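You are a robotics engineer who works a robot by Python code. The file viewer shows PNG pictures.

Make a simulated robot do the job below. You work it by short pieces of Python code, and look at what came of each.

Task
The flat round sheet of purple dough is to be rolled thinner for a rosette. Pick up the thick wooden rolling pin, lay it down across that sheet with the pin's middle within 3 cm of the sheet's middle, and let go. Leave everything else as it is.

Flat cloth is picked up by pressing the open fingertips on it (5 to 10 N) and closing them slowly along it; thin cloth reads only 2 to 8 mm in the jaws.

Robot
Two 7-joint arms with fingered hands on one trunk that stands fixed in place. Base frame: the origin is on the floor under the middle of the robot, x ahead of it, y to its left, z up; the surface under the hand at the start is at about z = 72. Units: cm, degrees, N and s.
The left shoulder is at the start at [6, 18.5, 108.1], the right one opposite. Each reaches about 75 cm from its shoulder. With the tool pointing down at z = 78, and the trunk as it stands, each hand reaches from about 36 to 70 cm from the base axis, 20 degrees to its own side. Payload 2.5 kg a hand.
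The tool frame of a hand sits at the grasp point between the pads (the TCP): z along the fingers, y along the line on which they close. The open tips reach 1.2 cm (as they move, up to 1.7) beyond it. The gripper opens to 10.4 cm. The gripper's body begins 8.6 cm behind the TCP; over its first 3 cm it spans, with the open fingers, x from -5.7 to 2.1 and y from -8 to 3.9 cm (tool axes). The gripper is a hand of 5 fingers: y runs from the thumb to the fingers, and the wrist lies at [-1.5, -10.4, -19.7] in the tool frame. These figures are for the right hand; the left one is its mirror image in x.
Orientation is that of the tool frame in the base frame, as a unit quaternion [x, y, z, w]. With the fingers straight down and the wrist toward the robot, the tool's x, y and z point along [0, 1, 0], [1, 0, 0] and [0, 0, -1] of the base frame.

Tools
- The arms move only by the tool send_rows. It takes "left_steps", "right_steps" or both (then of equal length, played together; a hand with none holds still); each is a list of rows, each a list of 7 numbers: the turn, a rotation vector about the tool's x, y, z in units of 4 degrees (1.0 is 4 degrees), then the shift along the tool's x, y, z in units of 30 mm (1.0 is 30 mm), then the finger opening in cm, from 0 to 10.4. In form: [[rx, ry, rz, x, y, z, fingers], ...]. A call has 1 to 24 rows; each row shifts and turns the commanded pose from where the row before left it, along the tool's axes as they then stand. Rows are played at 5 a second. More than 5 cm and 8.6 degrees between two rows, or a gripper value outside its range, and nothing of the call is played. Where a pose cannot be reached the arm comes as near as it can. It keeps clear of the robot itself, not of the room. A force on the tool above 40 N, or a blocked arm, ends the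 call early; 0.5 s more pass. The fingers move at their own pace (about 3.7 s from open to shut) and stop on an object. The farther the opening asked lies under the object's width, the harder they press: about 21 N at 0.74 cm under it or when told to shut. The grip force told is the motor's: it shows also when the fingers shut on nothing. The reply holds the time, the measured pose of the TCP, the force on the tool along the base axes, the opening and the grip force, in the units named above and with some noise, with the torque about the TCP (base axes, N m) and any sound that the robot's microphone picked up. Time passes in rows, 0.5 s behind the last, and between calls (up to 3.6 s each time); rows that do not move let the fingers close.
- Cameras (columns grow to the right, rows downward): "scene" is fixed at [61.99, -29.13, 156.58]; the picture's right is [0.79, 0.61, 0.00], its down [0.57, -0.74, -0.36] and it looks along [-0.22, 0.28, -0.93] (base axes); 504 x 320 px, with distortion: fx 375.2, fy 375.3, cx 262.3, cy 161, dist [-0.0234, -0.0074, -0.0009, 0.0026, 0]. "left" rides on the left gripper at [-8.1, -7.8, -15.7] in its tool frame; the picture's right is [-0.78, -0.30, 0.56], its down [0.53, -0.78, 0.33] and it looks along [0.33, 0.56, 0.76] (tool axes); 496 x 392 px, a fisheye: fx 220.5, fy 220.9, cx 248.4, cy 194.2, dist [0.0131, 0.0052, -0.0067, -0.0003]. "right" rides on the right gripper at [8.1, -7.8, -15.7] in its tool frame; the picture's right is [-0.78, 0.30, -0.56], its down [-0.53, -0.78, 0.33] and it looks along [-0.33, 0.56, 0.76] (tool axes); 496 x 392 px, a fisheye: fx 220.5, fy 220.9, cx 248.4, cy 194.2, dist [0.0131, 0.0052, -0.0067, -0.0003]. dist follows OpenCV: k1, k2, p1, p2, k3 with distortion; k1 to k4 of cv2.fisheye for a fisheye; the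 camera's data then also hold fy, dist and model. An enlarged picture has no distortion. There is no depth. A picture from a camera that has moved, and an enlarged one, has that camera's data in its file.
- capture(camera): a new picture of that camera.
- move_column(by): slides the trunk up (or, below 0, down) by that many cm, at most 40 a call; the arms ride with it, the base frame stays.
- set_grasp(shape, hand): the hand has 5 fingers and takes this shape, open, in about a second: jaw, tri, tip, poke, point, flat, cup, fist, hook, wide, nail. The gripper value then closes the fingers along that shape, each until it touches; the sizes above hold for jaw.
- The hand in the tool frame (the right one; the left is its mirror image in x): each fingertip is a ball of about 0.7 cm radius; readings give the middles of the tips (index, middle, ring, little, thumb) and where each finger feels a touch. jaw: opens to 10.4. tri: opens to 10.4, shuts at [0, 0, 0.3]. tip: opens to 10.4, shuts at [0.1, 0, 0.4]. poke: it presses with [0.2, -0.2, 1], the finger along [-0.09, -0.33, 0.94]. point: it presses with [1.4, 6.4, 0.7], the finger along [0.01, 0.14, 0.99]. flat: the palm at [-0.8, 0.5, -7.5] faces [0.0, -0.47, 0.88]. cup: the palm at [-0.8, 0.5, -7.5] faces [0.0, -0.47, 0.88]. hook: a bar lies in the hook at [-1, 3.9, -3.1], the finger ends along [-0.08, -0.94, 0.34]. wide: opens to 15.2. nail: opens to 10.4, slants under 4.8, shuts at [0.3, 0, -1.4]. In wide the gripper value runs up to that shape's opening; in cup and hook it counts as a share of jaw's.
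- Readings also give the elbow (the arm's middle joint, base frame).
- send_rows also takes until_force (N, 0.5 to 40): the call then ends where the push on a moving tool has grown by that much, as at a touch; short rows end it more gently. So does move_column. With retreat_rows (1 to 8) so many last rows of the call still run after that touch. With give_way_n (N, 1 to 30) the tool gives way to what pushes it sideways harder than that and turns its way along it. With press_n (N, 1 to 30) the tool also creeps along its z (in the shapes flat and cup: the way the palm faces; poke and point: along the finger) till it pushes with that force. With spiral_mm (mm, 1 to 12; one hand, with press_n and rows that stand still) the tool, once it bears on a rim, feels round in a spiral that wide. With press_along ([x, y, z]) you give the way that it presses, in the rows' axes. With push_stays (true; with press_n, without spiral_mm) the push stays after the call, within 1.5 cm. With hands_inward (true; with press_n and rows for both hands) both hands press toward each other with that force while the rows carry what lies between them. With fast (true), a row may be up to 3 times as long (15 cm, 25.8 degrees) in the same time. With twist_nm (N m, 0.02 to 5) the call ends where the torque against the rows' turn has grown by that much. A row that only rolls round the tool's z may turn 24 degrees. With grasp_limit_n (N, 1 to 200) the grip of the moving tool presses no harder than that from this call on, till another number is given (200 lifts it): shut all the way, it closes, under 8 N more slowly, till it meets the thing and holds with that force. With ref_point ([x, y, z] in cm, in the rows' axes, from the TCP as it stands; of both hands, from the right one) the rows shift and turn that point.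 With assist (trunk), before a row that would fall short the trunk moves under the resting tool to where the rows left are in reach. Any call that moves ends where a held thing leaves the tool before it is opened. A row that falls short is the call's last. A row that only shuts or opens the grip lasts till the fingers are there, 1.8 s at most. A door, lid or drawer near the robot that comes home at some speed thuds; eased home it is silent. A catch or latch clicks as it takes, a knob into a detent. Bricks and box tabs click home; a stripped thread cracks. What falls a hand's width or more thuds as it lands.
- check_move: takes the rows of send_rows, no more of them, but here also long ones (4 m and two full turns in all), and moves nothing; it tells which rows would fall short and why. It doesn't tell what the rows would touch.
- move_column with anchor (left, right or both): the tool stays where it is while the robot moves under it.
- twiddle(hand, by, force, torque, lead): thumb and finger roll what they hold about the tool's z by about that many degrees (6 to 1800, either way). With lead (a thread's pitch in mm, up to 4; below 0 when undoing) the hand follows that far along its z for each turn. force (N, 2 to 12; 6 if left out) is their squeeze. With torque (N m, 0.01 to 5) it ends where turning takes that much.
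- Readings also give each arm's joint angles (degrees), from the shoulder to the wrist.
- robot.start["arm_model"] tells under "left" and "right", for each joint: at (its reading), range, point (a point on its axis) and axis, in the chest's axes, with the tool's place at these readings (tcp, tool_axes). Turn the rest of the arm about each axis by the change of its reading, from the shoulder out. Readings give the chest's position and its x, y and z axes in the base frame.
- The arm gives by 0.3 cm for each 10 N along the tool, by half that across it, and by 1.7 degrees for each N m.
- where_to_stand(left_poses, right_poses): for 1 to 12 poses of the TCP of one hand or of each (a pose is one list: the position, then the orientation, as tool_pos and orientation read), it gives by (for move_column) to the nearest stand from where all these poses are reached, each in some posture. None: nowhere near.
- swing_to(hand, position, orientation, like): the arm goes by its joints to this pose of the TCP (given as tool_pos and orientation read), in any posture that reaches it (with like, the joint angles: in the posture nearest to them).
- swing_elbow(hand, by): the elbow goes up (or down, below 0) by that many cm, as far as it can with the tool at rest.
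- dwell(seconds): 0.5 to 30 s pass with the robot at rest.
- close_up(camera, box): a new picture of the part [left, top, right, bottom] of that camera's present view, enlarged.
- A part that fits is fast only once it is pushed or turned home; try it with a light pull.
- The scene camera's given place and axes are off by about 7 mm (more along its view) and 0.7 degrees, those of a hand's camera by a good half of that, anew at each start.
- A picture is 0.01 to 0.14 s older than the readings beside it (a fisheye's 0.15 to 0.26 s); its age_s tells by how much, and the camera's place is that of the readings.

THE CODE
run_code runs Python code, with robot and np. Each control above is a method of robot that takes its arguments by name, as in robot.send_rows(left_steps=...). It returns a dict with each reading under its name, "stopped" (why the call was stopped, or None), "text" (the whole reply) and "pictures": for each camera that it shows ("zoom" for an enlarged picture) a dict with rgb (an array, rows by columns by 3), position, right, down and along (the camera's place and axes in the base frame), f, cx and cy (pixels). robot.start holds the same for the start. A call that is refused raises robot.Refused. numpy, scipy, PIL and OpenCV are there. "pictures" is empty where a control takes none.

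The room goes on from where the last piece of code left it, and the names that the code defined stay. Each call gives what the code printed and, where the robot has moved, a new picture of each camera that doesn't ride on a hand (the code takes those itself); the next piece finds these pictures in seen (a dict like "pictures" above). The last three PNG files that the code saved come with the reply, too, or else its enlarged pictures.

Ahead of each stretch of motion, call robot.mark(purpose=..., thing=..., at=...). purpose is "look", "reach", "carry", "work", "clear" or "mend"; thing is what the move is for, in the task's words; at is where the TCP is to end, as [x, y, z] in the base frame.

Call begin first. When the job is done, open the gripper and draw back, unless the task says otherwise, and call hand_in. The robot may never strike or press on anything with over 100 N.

Request:
begin()

```text
The code runs in /workdir/runs/start0.
time: 0.0
left_tool_pos: [52.36, 8.07, 95.9]
left_orientation: [0.707, 0.707, 0.0, -0.002]
left_force: [0.5, -0.2, -0.6]
left_moment: [-0.01, -0.02, -0.01]
left_opening: 10.35
left_grasp_force: 0.1
left_shape: jaw
left_fingertips: [[-0.61, 5.76, 0.33], [1.11, 5.9, 0.38], [2.79, 6.02, 0.0], [4.28, 5.72, -1.84], [-0.07, -5.87, 0.21]]
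left_joint angles: [57.8, 4.5, -23.0, 98.6, 13.2, -115.6, 26.2]
left_elbow: [29.68, 19.74, 95.4]
right_tool_pos: [40.28, -30.29, 101.31]
right_orientation: [0.706, 0.708, -0.001, -0.001]
right_force: [0.6, -0.1, 0.2]
right_moment: [0.03, 0.0, -0.04]
right_opening: 10.36
right_grasp_force: 0.0
right_shape: jaw
right_fingertips: [[0.56, 5.86, 0.26], [-1.06, 5.92, 0.34], [-2.83, 5.97, 0.02], [-4.28, 5.68, -1.86], [0.01, -5.86, 0.16]]
right_joint angles: [57.0, 74.0, -19.5, 119.8, 77.5, -98.4, 34.2]
right_elbow: [13.68, -44.27, 105.37]
trunk travel left (down, up): [-63.6, 21.4]
chest position: [0.32, -0.11, 108.07]
chest axes: [[1.0, -0.0002, -0.0036], [0.0002, 1.0, 0.0015], [0.0036, -0.0015, 1.0]]
at 0 s; pictures: scene
```

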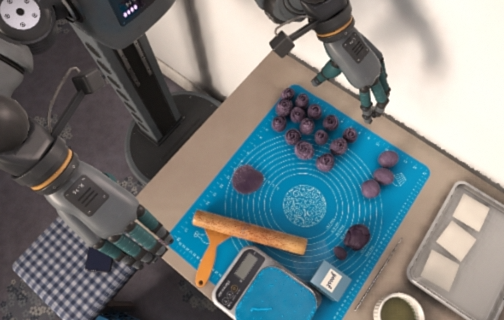

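```python
from PIL import Image
import json
print(robot.start.keys())
sc=robot.start['pictures']['scene']
print({k:v for k,v in sc.items() if k!='rgb'})
Image.fromarray(sc['rgb']).resize((1512,960),Image.LANCZOS).save('scene.png')
L=robot.capture(camera='left')['pictures']['left'];R=robot.capture(camera='right')['pictures']['right']
Image.fromarray(L['rgb']).resize((992,784),Image.LANCZOS).save('l.png')
Image.fromarray(R['rgb']).resize((992,784),Image.LANCZOS).save('r.png')
for p in (L,R): print({k:v for k,v in p.items() if k!='rgb'})
print(robot.start['arm_model'])
```

```text
dict_keys(['stopped', 'text', 'time', 'left_tool_pos', 'left_orientation', 'left_force', 'left_moment', 'left_opening', 'left_grasp_force', 'left_shape', 'left_fingertips', 'left_joint angles', 'left_elbow', 'right_tool_pos', 'right_orientation', 'right_force', 'right_moment', 'right_opening', 'right_grasp_force', 'right_shape', 'right_fingertips', 'right_joint angles', 'right_elbow', 'trunk travel left (down, up)', 'chest position', 'chest axes', 'pictures', 'arm_model'])
{'position': array([ 61.99, -29.13, 156.58]), 'right': array([0.7901, 0.613 , 0.    ]), 'down': array([ 0.5729, -0.7383, -0.3561]), 'along': array([-0.2183,  0.2813, -0.9345]), 'f': 375.2, 'cx': 262.3, 'cy': 161.0, 'fy': 375.3, 'dist': array([-0.0234, -0.0074, -0.0009,  0.0026,  0.    ]), 'model': 'radial', 'age_s': 0.111}
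{'position': array([ 44.61,  -0.2 , 111.48]), 'right': array([-0.2962, -0.7763, -0.5564]), 'down': array([-0.7782,  0.5339, -0.3307]), 'along': array([ 0.5537,  0.335 , -0.7623]), 'f': 220.5, 'cx': 248.4, 'cy': 194.2, 'fy': 220.9, 'dist': array([ 0.0131,  0.0052, -0.0067, -0.0003]), 'model': 'fisheye', 'age_s': 0.201}
{'position': array([ 32.37, -22.17, 117.12]), 'right': array([ 0.2975, -0.777 ,  0.5548]), 'down': array([-0.7765, -0.535 , -0.3329]), 'along': array([ 0.5555, -0.3318, -0.7625]), 'f': 220.5, 'cx': 248.4, 'cy': 194.2, 'fy': 220.9, 'dist': array([ 0.0131,  0.0052, -0.0067, -0.0003]), 'model': 'fisheye', 'age_s': 0.157}
{'left': {'at': [57.8, 4.46, -23.04, 98.63, 13.17, -115.63, 26.19], 'range': [[-66.0, 170.0], [-23.0, 147.0], [-147.0, 147.0], [2.0, 144.0], [-164.0, 164.0], [-115.0, 115.0], [-172.0, 172.0]], 'point': [[5.61, 12.64, 0.0], [5.61, 18.66, -0.01], [12.46, 19.29, -4.29], [29.46, 19.96, -12.75], [34.4, 16.77, -6.74], [41.0, 9.9, 7.75], [44.33, 9.89, 3.37]], 'axis': [[0.0, -1.0, 0.0015], [0.5298, 0.0013, 0.8481], [-0.8456, -0.0769, 0.5283], [-0.1467, -0.918, -0.3684], [-0.3807, 0.3961, -0.8356], [-0.3509, -0.8979, -0.2659], [-0.6067, 0.0017, 0.7949]], 'slides': [False, False, False, False, False, False, False], 'tcp': [51.56, 8.36, -11.91], 'tool_axes': [[0.0, 1.0, -0.0021], [1.0, 0.0, 0.0061], [0.0061, -0.0021, -1.0]]}, 'right': {'at': [57.03, 74.02, -19.47, 119.81, 77.47, -98.39, 34.22], 'range': [[-66.0, 170.0], [-23.0, 147.0], [-147.0, 147.0], [2.0, 144.0], [-164.0, 164.0], [-115.0, 115.0], [-172.0, 172.0]], 'point': [[5.61, -12.31, 0.04], [5.61, -18.33, 0.04], [7.48, -26.12, -1.15], [13.42, -44.11, -2.7], [19.17, -41.13, 2.64], [28.91, -31.45, 13.23], [32.24, -31.46, 8.86]], 'axis': [[0.0, -1.0, 0.0015], [-0.5412, -0.0013, -0.8409], [0.2315, -0.9616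, -0.1475], [-0.5819, -0.2583, 0.7712], [0.5615, 0.5584, 0.6107], [0.4482, -0.8256, 0.3429], [0.6062, -0.0012, -0.7953]], 'slides': [False, False, False, False, False, False, False], 'tcp': [39.46, -29.98, -6.44], 'tool_axes': [[-0.0012, 1.0, -0.0024], [1.0, 0.0012, 0.0056], [0.0056, -0.0024, -1.0]]}}
at 0 s; pictures: scene.png, l.png, r.png
```

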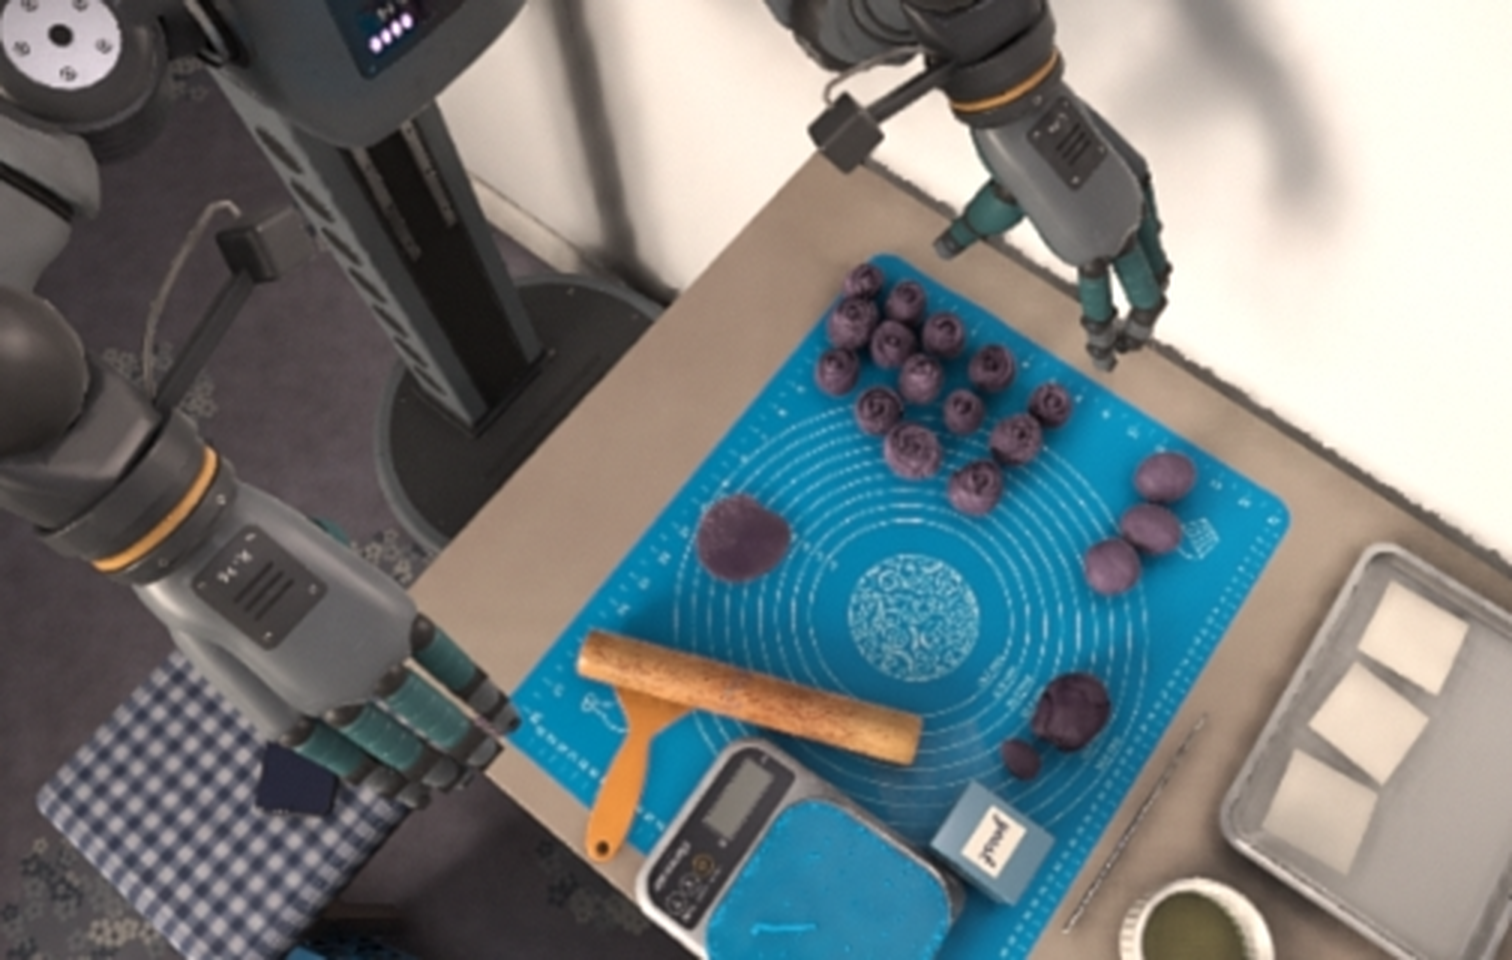

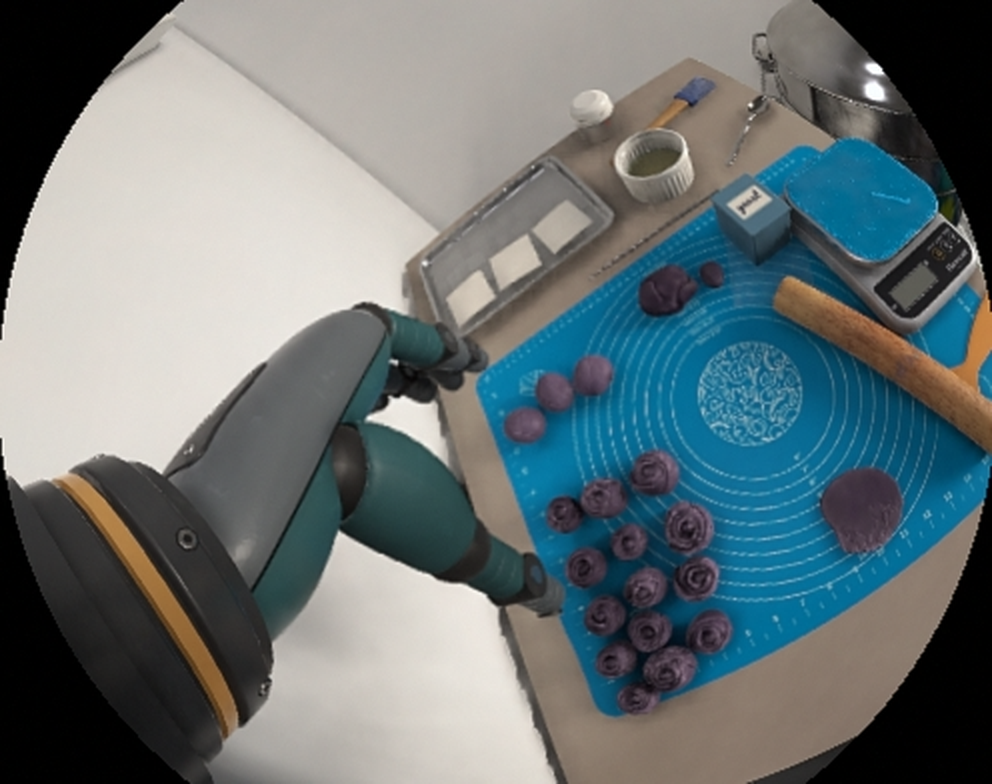

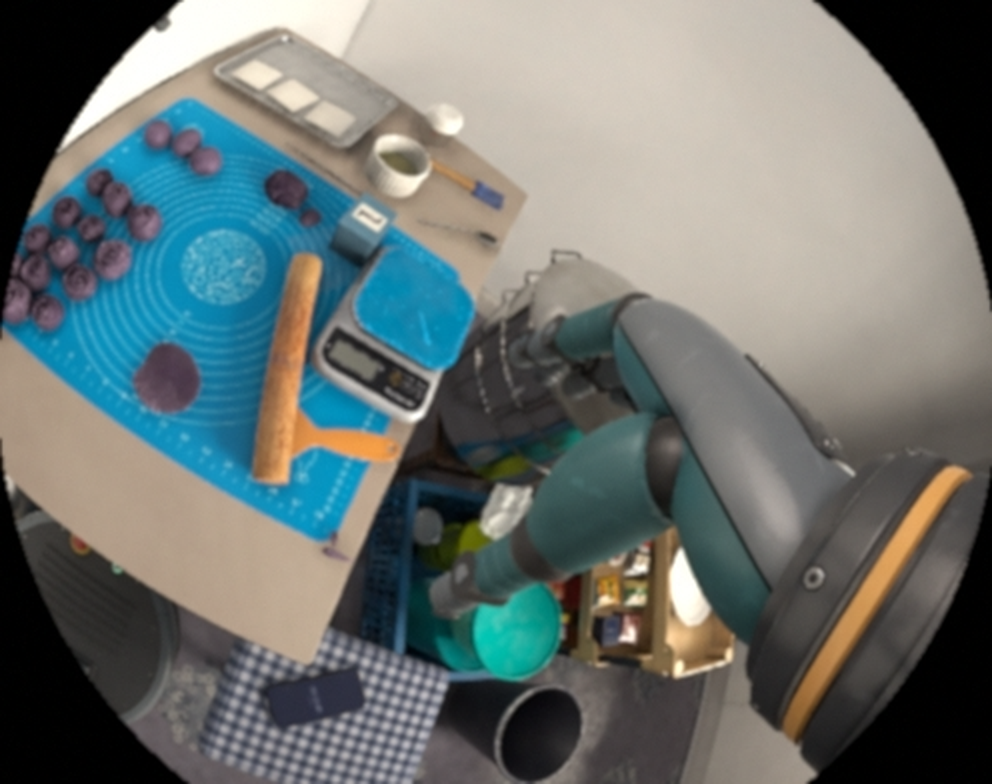

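```python
Z1=robot.close_up(camera='scene',box=[180,150,320,295])['pictures']['zoom']
Z2=robot.close_up(camera='right',box=[55,115,215,255])['pictures']['zoom']
Z3=robot.close_up(camera='left',box=[370,120,496,290])['pictures']['zoom']
for i,p in enumerate((Z1,Z2,Z3)):
    print(p['rgb'].shape,{k:v for k,v in p.items() if k!='rgb'})
    im=Image.fromarray(p['rgb']); im.resize((im.width*2,im.height*2),Image.LANCZOS).save(f'z{i+1}.png')
```

```text
(319, 504, 3) {'position': array([ 61.99, -29.13, 156.58]), 'right': array([0.7901, 0.613 , 0.    ]), 'down': array([ 0.5729, -0.7383, -0.3561]), 'along': array([-0.2183,  0.2813, -0.9345]), 'f': 820.2, 'cx': 279.4, 'cy': 24.1, 'age_s': 0.111}
(496, 496, 3) {'position': array([ 32.37, -22.17, 117.12]), 'right': array([ 0.2975, -0.777 ,  0.5548]), 'down': array([-0.7765, -0.535 , -0.3329]), 'along': array([ 0.5555, -0.3318, -0.7625]), 'f': 447.7, 'cx': 564.2, 'cy': 276.9, 'age_s': 0.157}
(496, 496, 3) {'position': array([ 44.61,  -0.2 , 111.48]), 'right': array([-0.2962, -0.7763, -0.5564]), 'down': array([-0.7782,  0.5339, -0.3307]), 'along': array([ 0.5537,  0.335 , -0.7623]), 'f': 115.6, 'cx': 247.8, 'cy': 247.8, 'age_s': 0.201}
at 0 s; pictures: z1.png, z2.png, z3.png
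```

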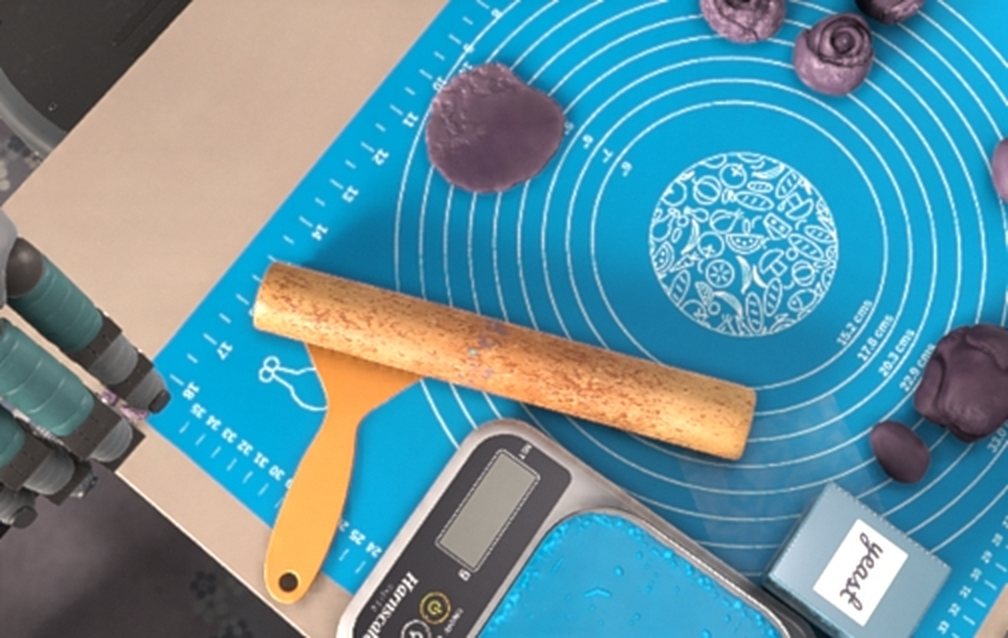

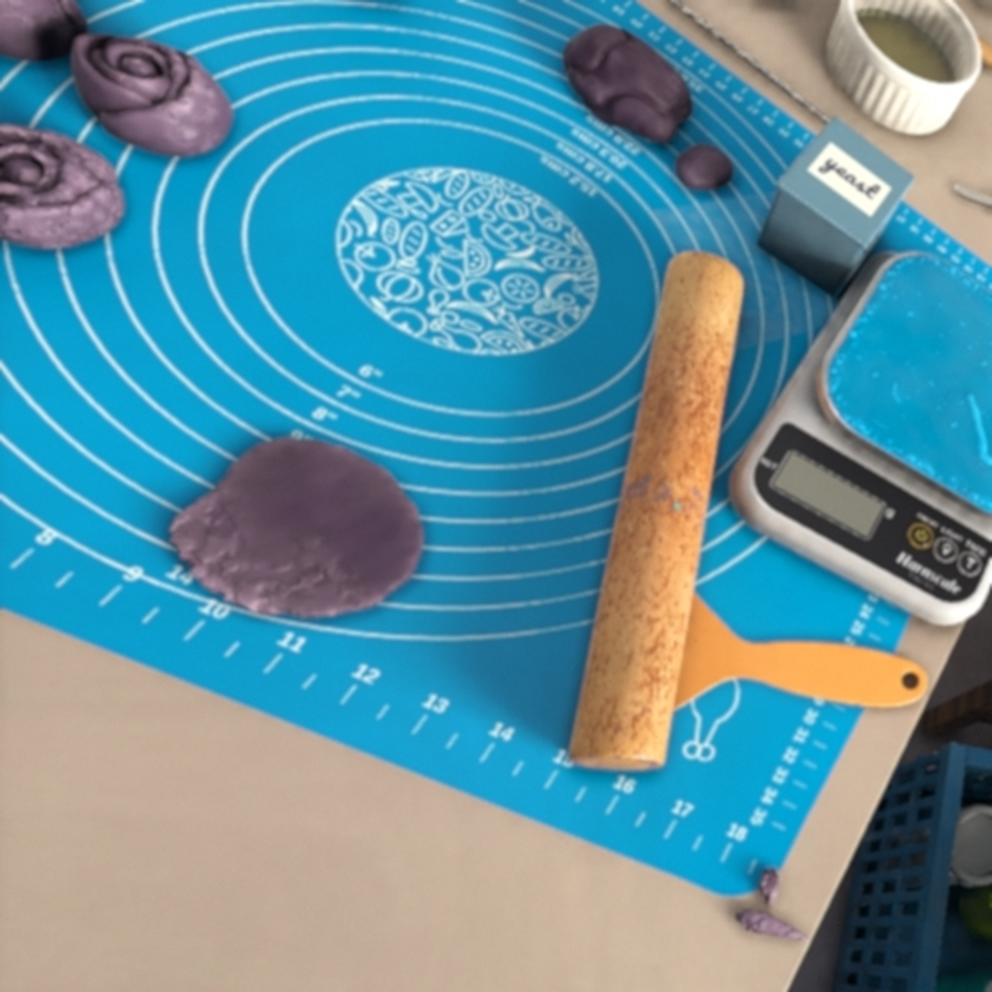

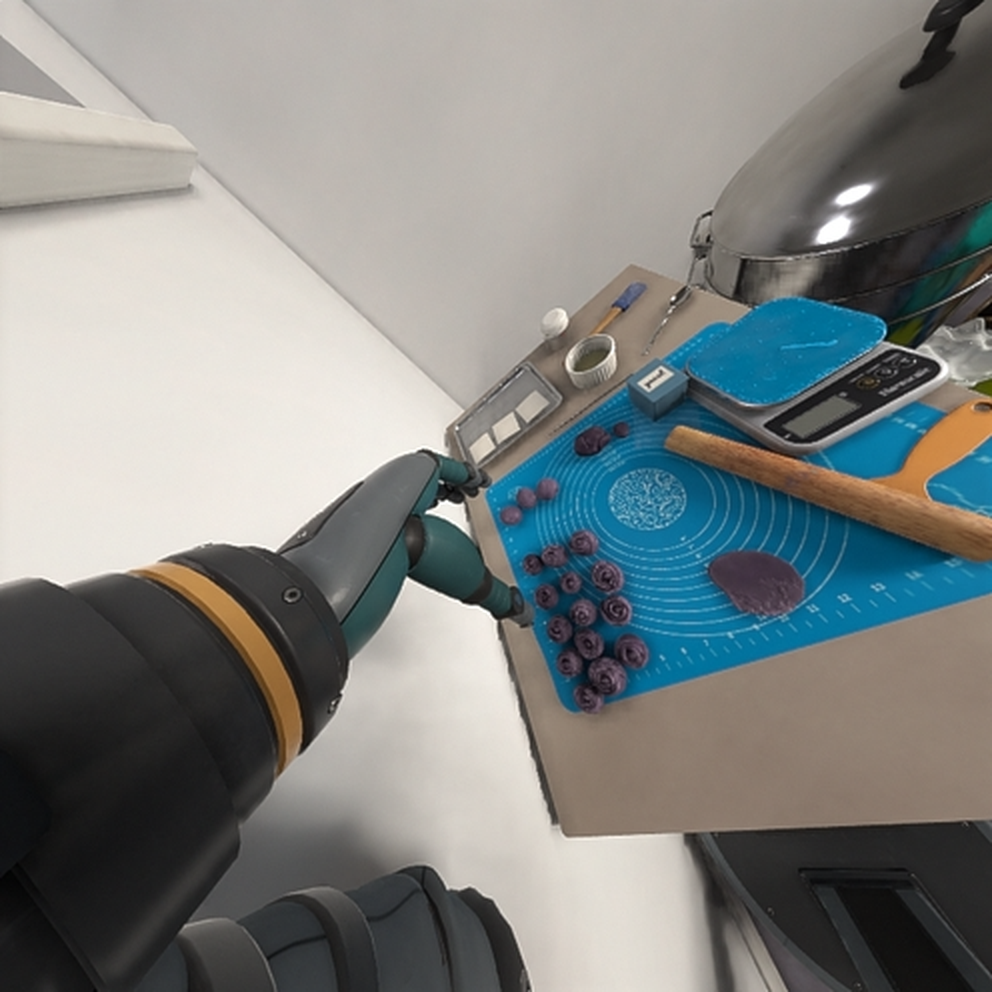

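```python
import cv2
from scipy.spatial.transform import Rotation as Ro
def ray(p,u,v):
    K=np.array([[p['f'],0,p['cx']],[0,p.get('fy',p['f']),p['cy']],[0,0,1.]])
    pt=np.array([[[u,v]]],float)
    m=p.get('model')
    if m=='fisheye': x,y=cv2.fisheye.undistortPoints(pt,K,np.array(p['dist']))[0,0]
    elif m=='radial': x,y=cv2.undistortPoints(pt,K,np.array(p['dist']))[0,0]
    else: x,y=(u-p['cx'])/p['f'],(v-p['cy'])/p['f']
    d=x*np.array(p['right'])+y*np.array(p['down'])+np.array(p['along'])
    return np.array(p['position'],float),d/np.linalg.norm(d)
def onz(p,u,v,z):
    o,d=ray(p,u,v); return o+d*(z-o[2])/d[2]
def tri(*obs):
    A=np.zeros((3,3));b=np.zeros(3);rs=[ray(*o) for o in obs]
    for o,d in rs:
        M=np.eye(3)-np.outer(d,d);A+=M;b+=M@o
    x=np.linalg.solve(A,b)
    return x.round(2),[round(float(np.linalg.norm(np.cross(x-o,d))),2) for o,d in rs]
def proj(p,X):
    X=np.atleast_2d(X)-np.array(p['position'])
    c=np.stack([X@p['right'],X@p['down'],X@p['along']],1)
    K=np.array([[p['f'],0,p['cx']],[0,p.get('fy',p['f']),p['cy']],[0,0,1.]])
    m=p.get('model')
    if m=='fisheye': return cv2.fisheye.projectPoints(c[None],np.zeros(3),np.zeros(3),K,np.array(p['dist']))[0][0]
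    if m=='radial': return cv2.projectPoints(c,np.zeros(3),np.zeros(3),K,np.array(p['dist']))[0][:,0]
    return c[:,:2]/c[:,2:]*p['f']+[p['cx'],p['cy']]
h=lambda p,u,v:(p,u/2-.25,v/2-.25)
print('hole',tri(h(Z1,288,582),h(Z2,909,680)))
print('mat centre',tri(h(Z1,743,245),h(Z2,467,260),h(Z3,647,498)),tri(h(Z1,743,245),h(L,750,393),h(R,224,267)))
print('sheet',tri(h(Z1,495,128),h(Z2,298,527),h(Z3,757,583)))
print('16',tri(h(Z1,412,120),h(Z2,291,642)))
print('pin far',tri(h(Z1,745,425),h(Z2,705,270),h(Z3,677,440)))
print('pin near',tri(h(Z1,266,297),h(Z2,619,755)))
print('pin mark',tri(h(Z1,474,353),h(Z2,678,506)))
print('scale',tri(h(Z1,500,450),h(Z2,791,450)))
for nm,(p,u,v) in dict(sheetS=h(Z1,495,128),sheetR=h(Z2,298,527),sheetL=h(L,862,510),matS=h(Z1,743,245),matR=h(R,224,267),matL=h(L,750,393)).items():
    print(nm,onz(p,u,v,72.3).round(2))
Z4=robot.close_up(camera='scene',box=[185,200,269,285])['pictures']['zoom']
Z5=robot.close_up(camera='right',box=[118,170,188,250])['pictures']['zoom']
Z6=robot.close_up(camera='left',box=[430,140,495,230])['pictures']['zoom']
for i,p in enumerate((Z4,Z5,Z6)):
    print(p['rgb'].shape,{k:v for k,v in p.items() if k in('f','cx','cy')})
    im=Image.fromarray(p['rgb']); im.resize((im.width*2,im.height*2),Image.LANCZOS).save(f'z{i+4}.png')
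```

```text
hole (array([ 49.39, -33.03,  73.44]), [0.9, 0.9])
mat centre (array([56.61, -5.91, 73.41]), [0.94, 0.88, 0.08]) (array([56.79, -5.84, 73.02]), [0.88, 0.25, 0.66])
sheet (array([42.71, -8.93, 73.52]), [0.85, 0.68, 0.2])
16 (array([ 38.98, -11.66,  74.32]), [0.65, 0.65])
pin far (array([ 62.04, -13.6 ,  74.86]), [0.94, 1.0, 0.64])
pin near (array([ 39.83, -23.37,  75.85]), [0.88, 0.88])
pin mark (array([ 49.83, -19.45,  77.01]), [0.74, 0.74])
scale (array([ 53.97, -22.19,  79.16]), [0.99, 0.99])
sheetS [42.37 -9.51 72.3 ]
sheetR [43.09 -7.83 72.3 ]
sheetL [43.02 -8.8  72.3 ]
matS [56.71 -6.57 72.3 ]
matR [57.36 -4.86 72.3 ]
matL [57.02 -5.7  72.3 ]
(319, 504, 3) {'f': 1397.6, 'cx': 384.4, 'cy': -145.6}
(496, 496, 3) {'f': 1192.1, 'cx': 822.7, 'cy': 147.8}
(496, 496, 3) {'f': 203.3, 'cx': 59.8, 'cy': 435.9}
at 0 s; pictures: z4.png, z5.png, z6.png
```

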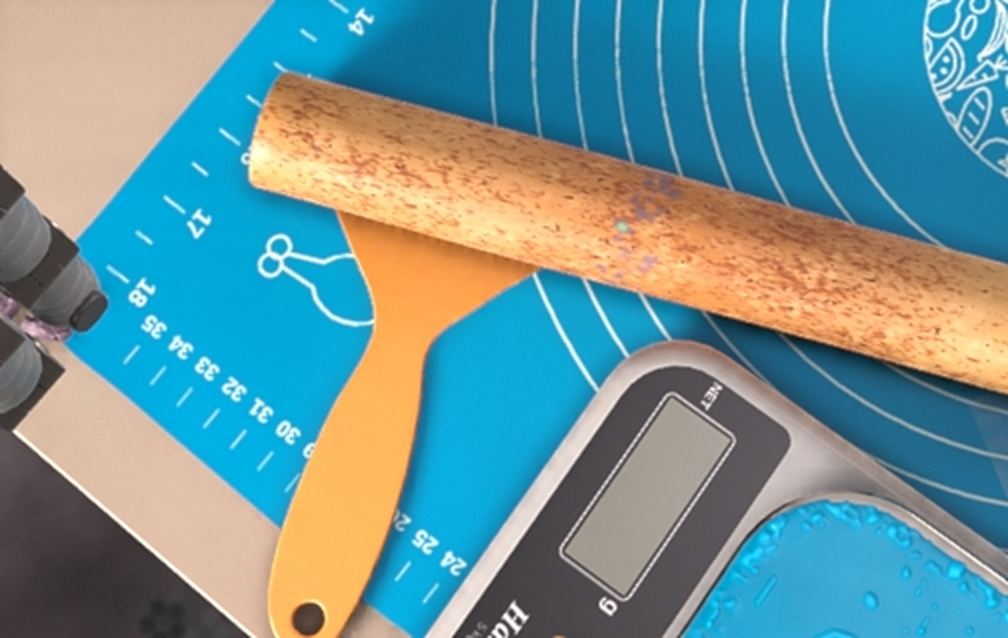

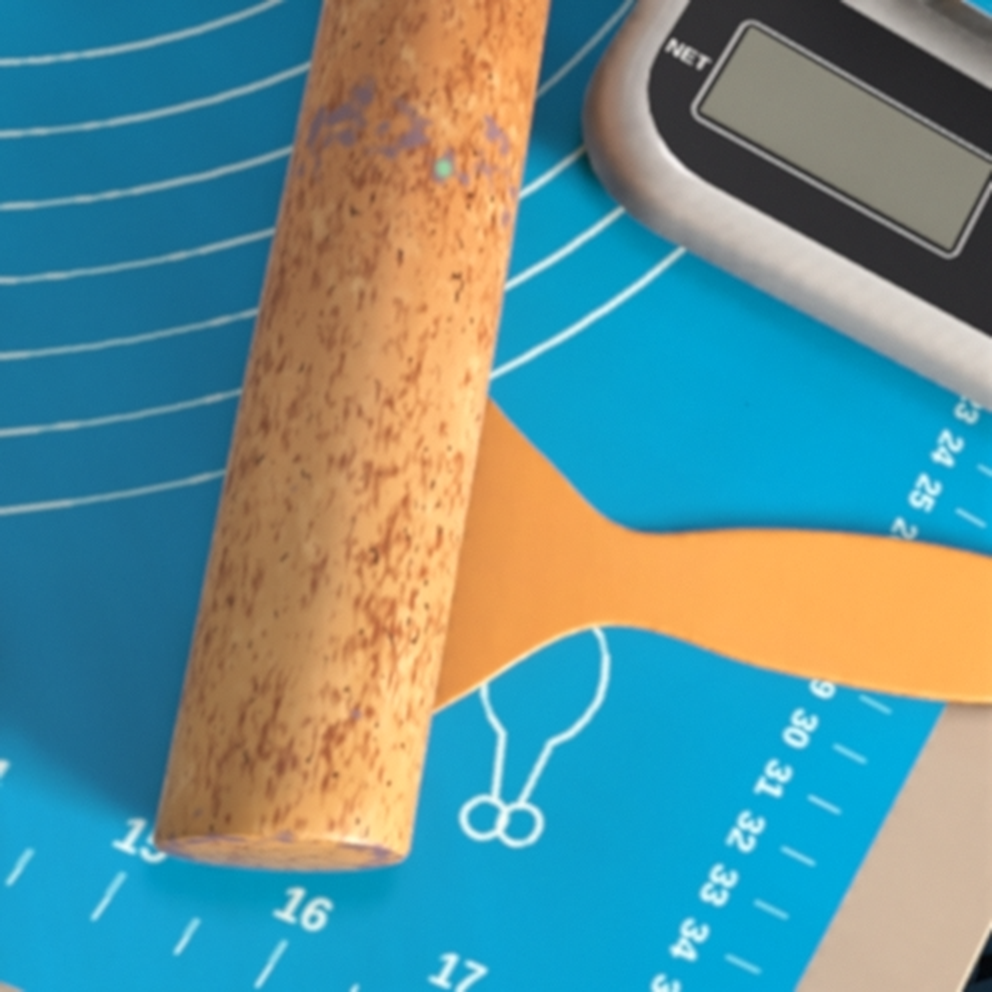

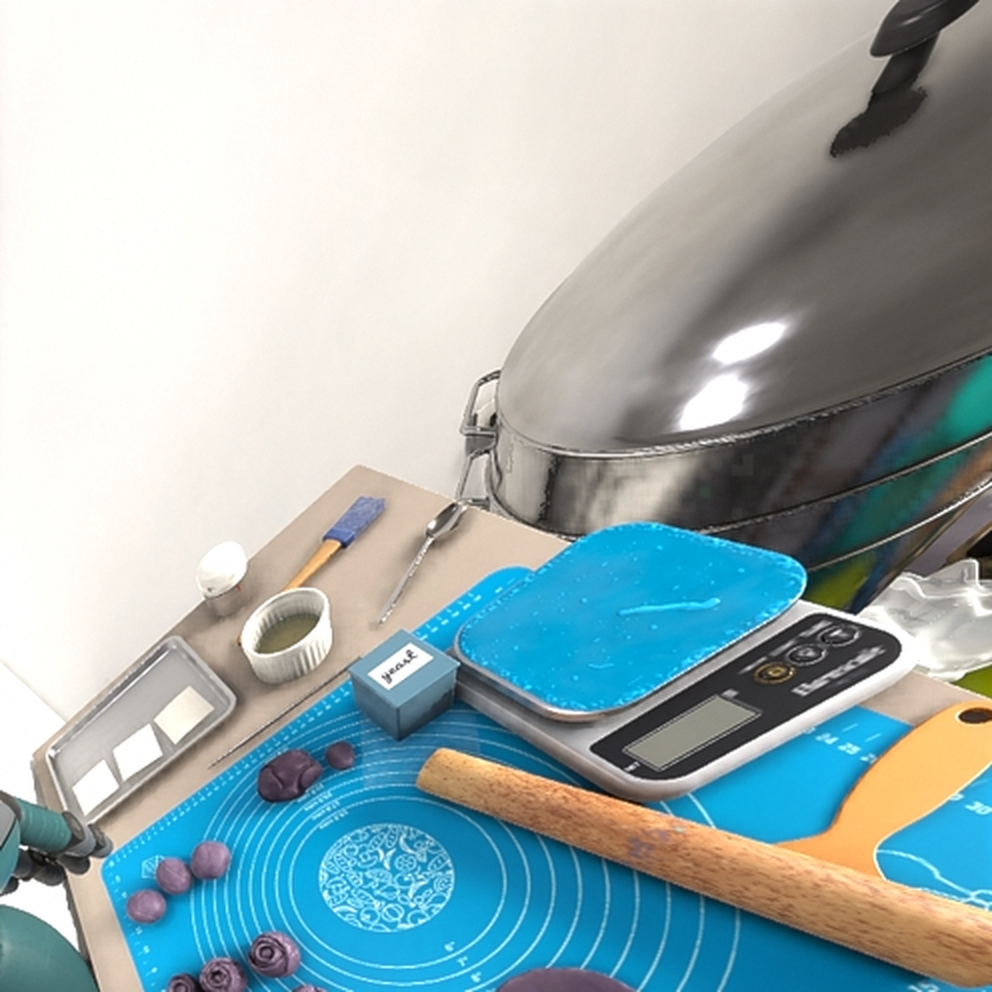

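```python
def rect(p,z,x0=28,x1=78,y0=-38,y1=17,s=18):
    xs=np.arange(x1,x0,-1/s);ys=np.arange(y1,y0,-1/s)
    X,Y=np.meshgrid(xs,ys,indexing='ij')
    uv=proj(p,np.stack([X.ravel(),Y.ravel(),np.full(X.size,z)],1)).astype(np.float32)
    return cv2.remap(p['rgb'],uv[:,0].reshape(X.shape),uv[:,1].reshape(X.shape),cv2.INTER_CUBIC)
def grid(im,x1=78,y1=17,s=18):
    im=im.copy()
    for x in range(25,85,5):
        v=int((x1-x)*s);cv2.line(im,(0,v),(im.shape[1],v),(255,255,0),1);cv2.putText(im,str(x),(2,v-2),0,.5,(255,0,0),1)
    for y in range(-40,25,5):
        u=int((y1-y)*s);cv2.line(im,(u,0),(u,im.shape[0]),(255,255,0),1);cv2.putText(im,str(y),(u+2,12),0,.5,(255,0,0),1)
    return im
ZS=robot.close_up(camera='scene',box=[160,120,400,310])['pictures']['zoom']
ZL=robot.close_up(camera='left',box=[330,155,450,280])['pictures']['zoom']
print(ZS['f'],ZL['f'])
for n,p in (('a',ZS),('b',Z2),('c',ZL)):
    Image.fromarray(grid(rect(p,72.3))).save(n+'.png')
```

```text
625.4 500.6
at 0 s; pictures: a.png, b.png, c.png
```

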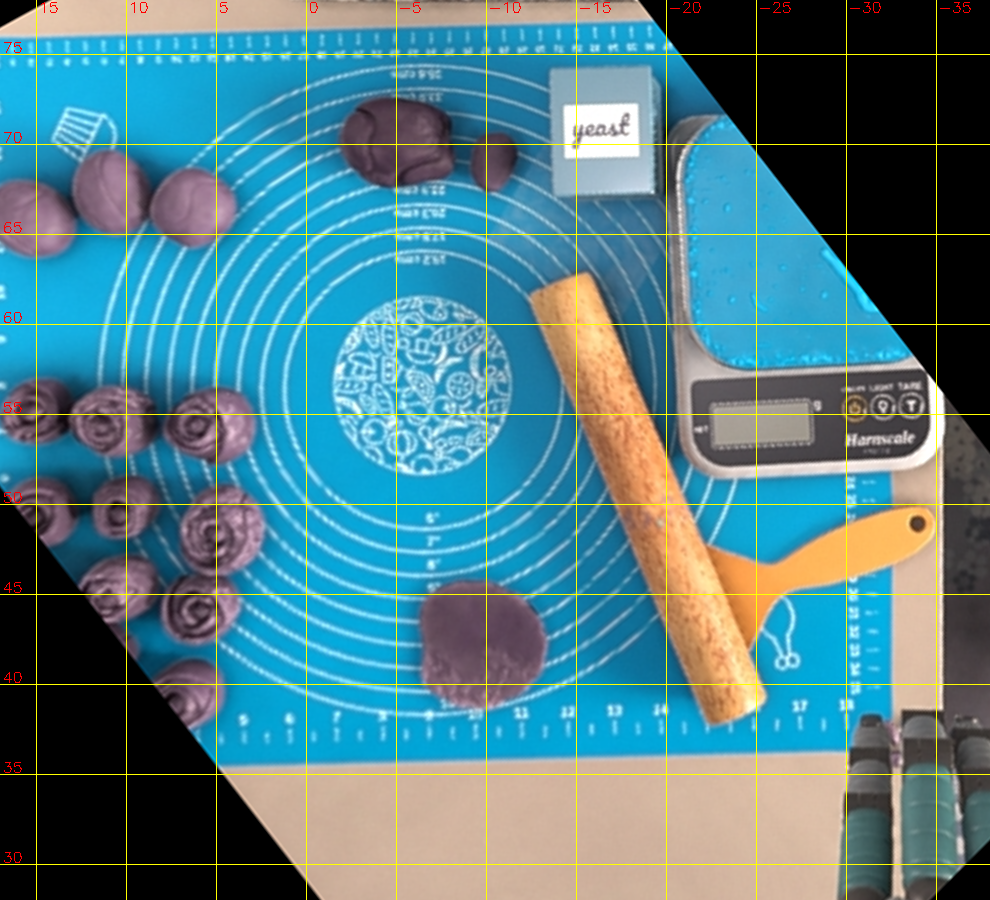

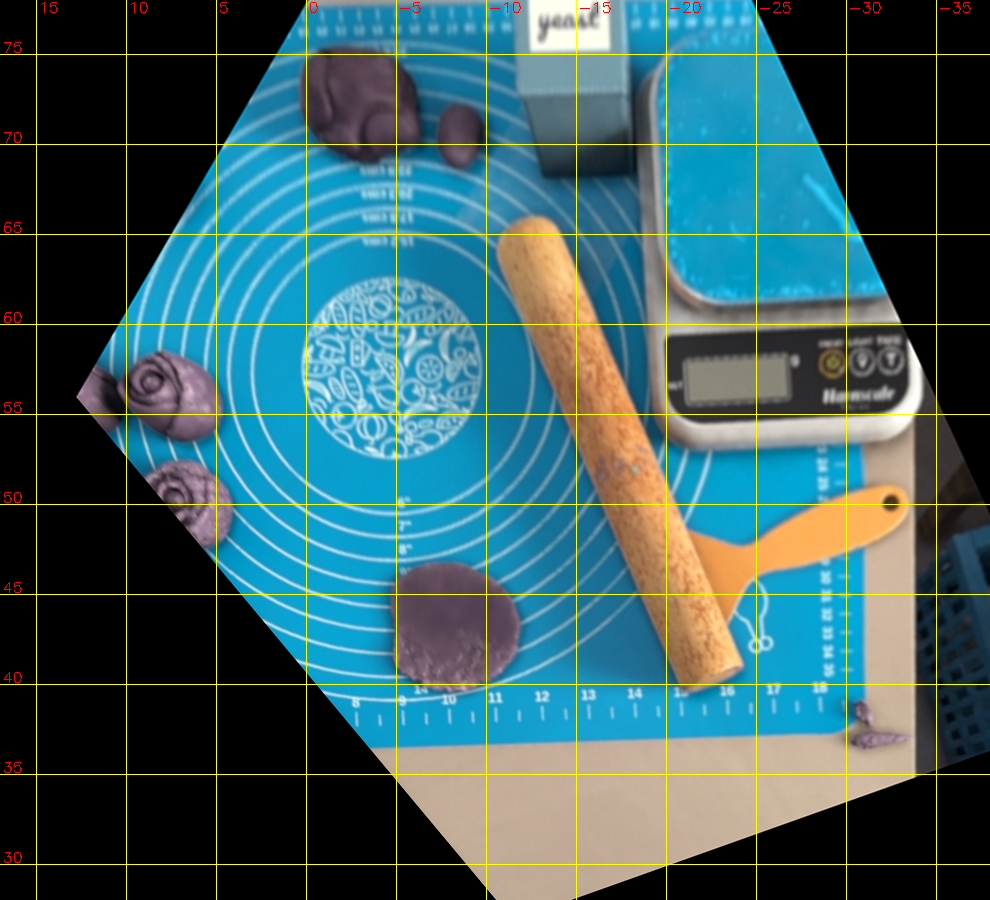

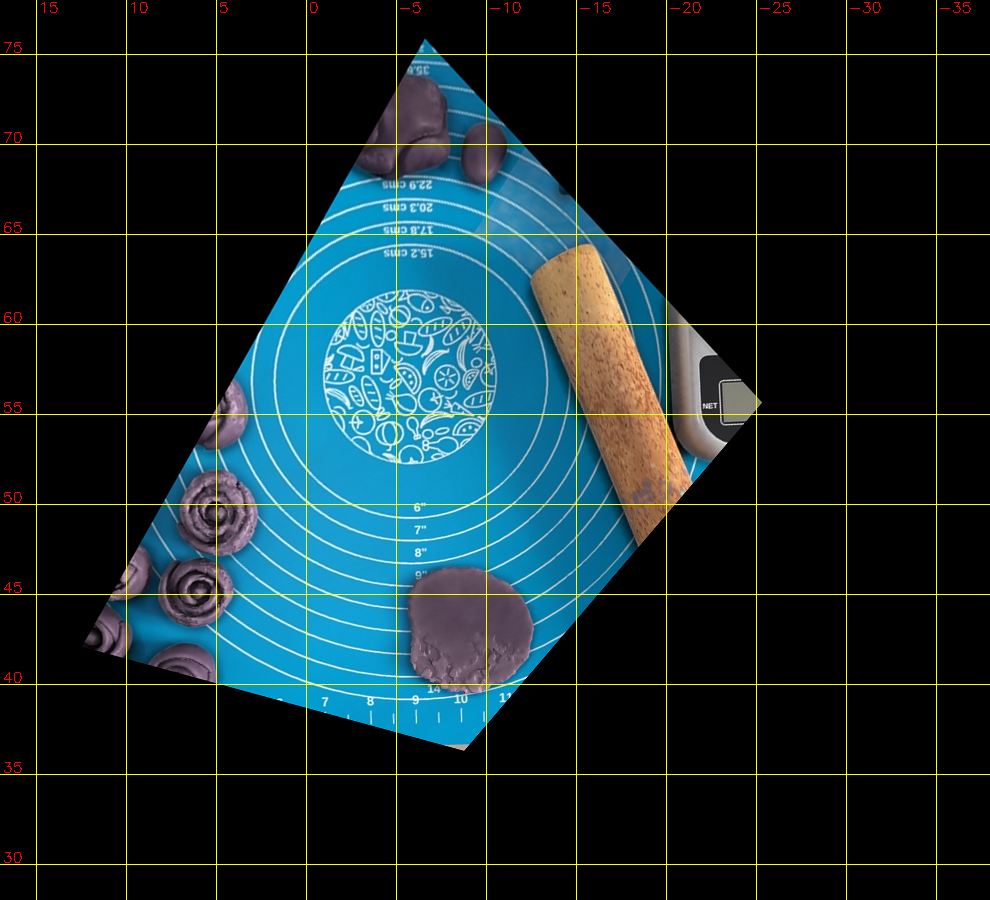

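```python
from scipy.optimize import least_squares
S_=18
def gray(im): 
    g=im[...,0].astype(np.float32); return cv2.GaussianBlur(g,(0,0),1.6)-cv2.GaussianBlur(g,(0,0),7)
def w2p(x,y): return (17-y)*S_,(78-x)*S_
def p2w(u,v): return 78-v/S_,17-u/S_
ZL2=robot.close_up(camera='left',box=[400,200,480,300])['pictures']['zoom']
ref=gray(rect(Z2,72.3))
pts=[(393,368),(393,310),(393,425),(340,368),(448,368),(387,240),(387,215),(387,192),(403,503),(403,550),(356,708),(449,706),(495,704),(542,703),(588,702),(634,700),(773,697),(760,640),(823,650),(823,590),(823,470)]
views={'R':[Z2],'S':[ZS],'L':[ZL,ZL2]}
off={'S':(28,17),'L':(15,4)}
obs=[]
for i,(u,v) in enumerate(pts):
    X=np.array([*p2w(u,v),72.3]); obs.append((i,'R',Z2,proj(Z2,X)[0]))
for k in 'SL':
  for p in views[k]:
    raw=rect(p,72.3);g=gray(raw)
    for i,(u,v) in enumerate(pts):
        r=24;m=12
        t=ref[v-r:v+r+1,u-r:u+r+1];uu,vv=u+off[k][0],v+off[k][1]
        if (raw[vv-r:vv+r+1,uu-r:uu+r+1].sum(2)==0).any(): continue
        c=cv2.matchTemplate(g[vv-r-m:vv+r+m+1,uu-r-m:uu+r+m+1],t,cv2.TM_CCOEFF_NORMED)
        c=cv2.resize(c,None,fx=5,fy=5,interpolation=cv2.INTER_CUBIC)
        _,mx,_,loc=cv2.minMaxLoc(c)
        du,dv=(loc[0]-2)/5-m,(loc[1]-2)/5-m
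        if mx>.7:
            obs.append((i,k,p,proj(p,np.array([*p2w(uu+du,vv+dv),72.3]))[0]))
            print(k,i,round(mx,2),round(off[k][0]+du,1),round(off[k][1]+dv,1),end=' | ')
def corr(p,e):
    q=dict(p);M=np.stack([p['right'],p['down'],p['along']],1)
    q['position']=np.array(p['position'])+M@e[:3]
    M2=M@Ro.from_rotvec(np.radians(e[3:])).as_matrix()
    q['right'],q['down'],q['along']=M2.T
    return q
def ba(obs,npt,P0):
    def res(x):
        E=dict(S=x[:6],R=x[6:12],L=x[12:18]);z=x[18];P=x[19:].reshape(-1,2)
        r=[E['S']/np.array([.5,.5,.9,.5,.5,.5]),E['R']/.3,E['L']/.3,[(z-72.3)/.7]]
        for i,k,p,uv in obs:
            r.append((onz(corr(p,E[k]),*uv,z)[:2]-P[i])/.06)
        return np.concatenate(r)
    s=least_squares(res,np.r_[np.zeros(18),72.3,np.ravel(P0)],loss='soft_l1',f_scale=2)
    C=np.linalg.inv(s.jac.T@s.jac)
    print('\nS',s.x[:6].round(2),'R',s.x[6:12].round(2),'L',s.x[12:18].round(2),'z',s.x[18].round(2),np.sqrt(np.diag(C))[18:21].round(2),'rms',np.sqrt(np.mean(s.fun[19:]**2))*.06)
    return dict(S=s.x[:6],R=s.x[6:12],L=s.x[12:18]),s.x[18],s.x[19:].reshape(-1,2)
E,zt,P=ba(obs,len(pts),[p2w(*p) for p in pts])
print('inch',np.linalg.norm(P[16]-P[10])/9,P[0])
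cS=lambda p:corr(p,E['S']);cR=lambda p:corr(p,E['R']);cL=lambda p:corr(p,E['L'])
print('hole',tri(h(cS(Z1),288,582),h(cR(Z2),909,680)))
print('sheet',tri(h(cS(Z1),495,128),h(cR(Z2),298,527),h(cL(Z3),757,583)))
print('mark',tri(h(cS(Z4),623,227),h(cR(Z5),444,168)))
print('scale',tri(h(cS(Z4),672,392),h(cR(Z5),693,110)),tri(h(cS(Z4),737,437),h(cR(Z5),748,19)))
```

```text
S 0 0.97 30.6 16.6 | S 1 0.97 31.4 17.6 | S 2 0.96 30.0 16.4 | S 3 0.94 31.4 16.6 | S 4 0.96 30.2 17.2 | S 5 0.98 32.4 18.6 | S 6 0.98 32.6 19.2 | S 7 0.98 33.2 19.6 | S 8 1.0 28.8 15.4 | S 9 0.98 28.4 15.4 | S 10 0.93 26.6 13.8 | S 11 0.78 26.2 15.6 | S 12 0.94 26.2 15.4 | S 13 0.97 25.8 15.6 | S 14 0.97 26.0 15.4 | S 15 0.98 25.8 16.4 | S 16 0.99 26.4 17.0 | S 17 0.76 26.6 17.2 | S 18 0.99 27.0 17.4 | S 19 0.99 27.4 17.4 | L 0 0.96 18.2 8.4 | L 1 0.94 18.8 10.4 | L 2 0.95 17.4 6.6 | L 3 0.94 19.8 8.4 | L 4 0.95 16.6 8.6 | L 5 0.96 20.2 12.4 | L 6 0.97 20.4 13.2 | L 7 0.96 20.6 13.8 | L 8 0.95 16.0 4.4 | L 9 0.94 15.4 3.4 | L 8 0.98 15.8 3.6 | L 9 0.97 15.4 2.6 | L 10 0.97 14.4 -1.6 | L 11 0.88 11.8 -0.6 | L 12 0.96 10.8 -0.6 | L 13 0.99 9.6 -0.4 | L 14 0.99 8.4 0.2 | L 15 0.98 7.4 0.4 | 
S [ 0.25 -0.08  0.69  0.05  0.41 -0.14] R [ 0.02  0.17  0.4  -0.76  0.2  -0.1 ] L [-0.32  0.01 -0.37 -0.17  0.03 -0.07] z 72.07 [0.5  0.33 0.29] rms 0.008536790432796327
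inch 2.5603100919326445 [57.11037977 -5.77675452]
hole (array([ 49.51, -33.04,  72.31]), [0.02, 0.02])
sheet (array([42.75, -8.83, 72.49]), [0.27, 0.12, 0.25])
mark (array([ 50.08, -19.27,  75.45]), [0.02, 0.02])
scale (array([ 53.98, -21.96,  74.38]), [0.03, 0.03]) (array([ 56.22, -21.83,  74.39]), [0.04, 0.04])
at 0 s; pictures: 012_zoom.png
```

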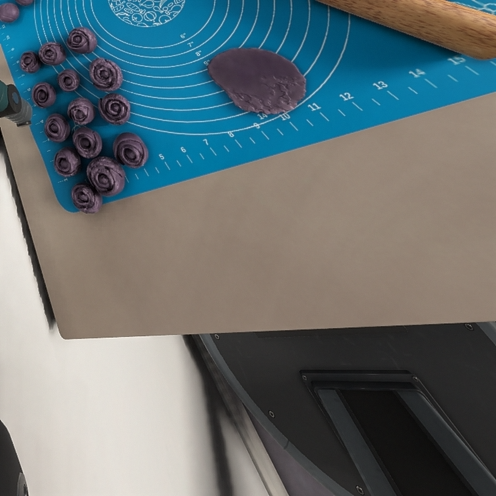

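```python
edges=[h(cS(Z1),*a) for a in [(300,268),(450,308),(600,349),(740,387),(270,334),(420,376),(600,422),(720,456)]]+[h(cR(Z2),*a) for a in [(662,295),(625,478),(598,610),(575,735),(741,310),(712,485),(693,600),(669,740)]]+[h(cS(Z4),*a) for a in [(310,79),(700,182),(980,254),(340,211),(540,267),(980,385)]]+[h(cR(Z5),*a) for a in [(322,5),(242,390),(160,815),(548,5),(490,385),(414,815)]]
def pres(x):
    A=np.array([40,x[0],x[1]]);B=np.array([62,x[2],x[3]]);a=(B-A)/np.linalg.norm(B-A);r=[]
    for e in edges:
        o,d=ray(*e);n=np.cross(d,a);n/=np.linalg.norm(n);r.append(abs((A-o)@n)-x[4])
    return np.r_[r,.3*(x[1]-zt-x[4]),.3*(x[3]-zt-x[4])]
s=least_squares(pres,[-23,74,-14,74,1.7]);print(s.x.round(2),s.fun.round(2))
x=s.x;A=np.array([40,x[0],x[1]]);B=np.array([62,x[2],x[3]]);ax=(B-A)/np.linalg.norm(B-A);rad=x[4]
zc=zt+rad
ends=[onz(*h(cS(Z1),*a),zc) for a in [(274,263),(254,326),(756,392),(738,460)]]
ss=[(e-A)@ax for e in ends];print(np.round(ss,2))
mid=A+ax*np.mean(ss);plen=(ss[2]+ss[3]-ss[0]-ss[1])/2
ang=np.degrees(np.arctan2(ax[1],ax[0]));print('mid',mid,'len',plen,'ang',ang)
nr=np.array([ax[1],-ax[0],0])
sn=lambda X:np.round([(X-mid)@ax,(X-mid)@nr],2)
for a in [(540,478),(598,392),(625,358),(650,344),(680,340),(715,346),(750,367),(860,440)]: print('scale',sn(onz(*h(cS(Z4),*a),zt+1.3)))
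for a in [(537,270),(480,305),(430,345),(340,213)]: print('scraper',sn(onz(*h(cS(Z4),*a),zt+.2)))
# sheet
for p in (cS(Z1),cR(Z2),cL(ZL)):
    im=rect(p,zt+.3).astype(int);m=((im[...,0]>im[...,1]+8)&(im[...,2]>im[...,1])).astype(np.uint8)
    n,lab,st,ce=cv2.connectedComponentsWithStats(m);u,v=w2p(42.8,-8.8);k=lab[int(v),int(u)]
    print('sheet',np.round(p2w(*ce[k]),2),st[k,2:4]/18,np.round(p2w(st[k,0]+st[k,2]/2,st[k,1]+st[k,3]/2),2))
def Rdown(yaw):
    return Ro.from_euler('z',yaw,degrees=True)*Ro.from_matrix(np.array([[0,1,0],[1,0,0],[0,0,-1.]]))
def rows_from(p0,R0,poses):
    rows=[];p=np.array(p0,float);Rr=R0
    for q,Q,g in poses:
        rows.append([*(np.degrees((Rr.inv()*Q).as_rotvec())/4),*(Rr.inv().apply(np.array(q)-p)/3),g]);p=np.array(q,float);Rr=Q
    return [[float(a) for a in r] for r in rows]
def ease(n,a=.25):
    t=(np.arange(n)+.5)/n;v=np.minimum(1,np.minimum(t,1-t)/a);return np.cumsum(v)/v.sum()
def line(p0,R0,p1,R1,g0,g1,n,a=.25):
    rv=(R0.inv()*R1).as_rotvec()
    return [(np.array(p0)+(np.array(p1)-np.array(p0))*t,R0*Ro.from_rotvec(rv*t),g0+(g1-g0)*t) for t in ease(n,a)]
p0=np.array(robot.start['right_tool_pos']);R0=Ro.from_quat(robot.start['right_orientation'])
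Rg=Rdown(90+ang);G=mid-2.8*ax;G[2]=73.9
hov=G+[0,0,8]
pl=np.array([42.8,-8.8,74.3])-2.8*ax
rows=rows_from(p0,R0,line(p0,R0,hov,Rg,6,6,18,.2)+[(G,Rg,6),(G+[0,0,5],Rg,6),(pl+[0,0,5],Rg,6),(pl,Rg,6),(pl+[0,0,14],Rg,6)])
print(G,pl)
print(robot.check_move(right_steps=rows))
print(robot.where_to_stand(right_poses=[[*G,*Rg.as_quat()],[*pl,*Rg.as_quat()]]))
```

```text
[-23.14  73.73 -13.88  73.88   1.77] [-0.   -0.   -0.05 -0.08  0.01  0.07 -0.06  0.01  0.03  0.02  0.02 -0.06
  0.06  0.04  0.03 -0.02 -0.02  0.01  0.08 -0.04  0.01 -0.02  0.02  0.04
 -0.02 -0.05  0.02 -0.06 -0.03  0.01]
[-0.42 -0.36 24.74 24.61]
mid [ 51.19309436 -18.42838061  73.80472302] len 25.06754736756866 ang 22.81485228098898
scale [-1.84  7.5 ]
scale [-0.91  4.75]
scale [-0.43  3.62]
scale [0.17 3.05]
scale [0.98 2.71]
scale [2.01 2.61]
scale [3.15 2.93]
scale [6.74 4.1 ]
scraper [-3.76  1.69]
scraper [-5.09  3.12]
scraper [-6.17  4.62]
scraper [-9.94  1.6 ]
sheet [42.88 -8.96] [6.88888889 7.        ] [42.78 -9.17]
sheet [42.82 -8.97] [6.88888889 6.88888889] [42.78 -9.17]
sheet [42.84 -8.93] [6.94444444 7.        ] [42.78 -9.14]
[ 48.61220895 -19.51407226  73.9       ] [40.21911459 -9.88569165 74.28255986]
{'stopped': None, 'text': 'every row is in reach\nright fingertips at the last pose, as now bent (base frame): [[37.3, -4.7, 88.1], [38.8, -3.9, 88.0], [40.4, -3.3, 88.4], [41.8, -2.9, 90.3], [42.3, -15.2, 88.2]]', 'every row is in reach': '', 'right fingertips at the last pose, as now bent (base frame)': [[37.3, -4.7, 88.1], [38.8, -3.9, 88.0], [40.4, -3.3, 88.4], [41.8, -2.9, 90.3], [42.3, -15.2, 88.2]], 'pictures': {}}
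{'stopped': None, 'text': 'by: -10.0', 'by': -10.0, 'pictures': {}}
at 0 s; pictures: scene
```

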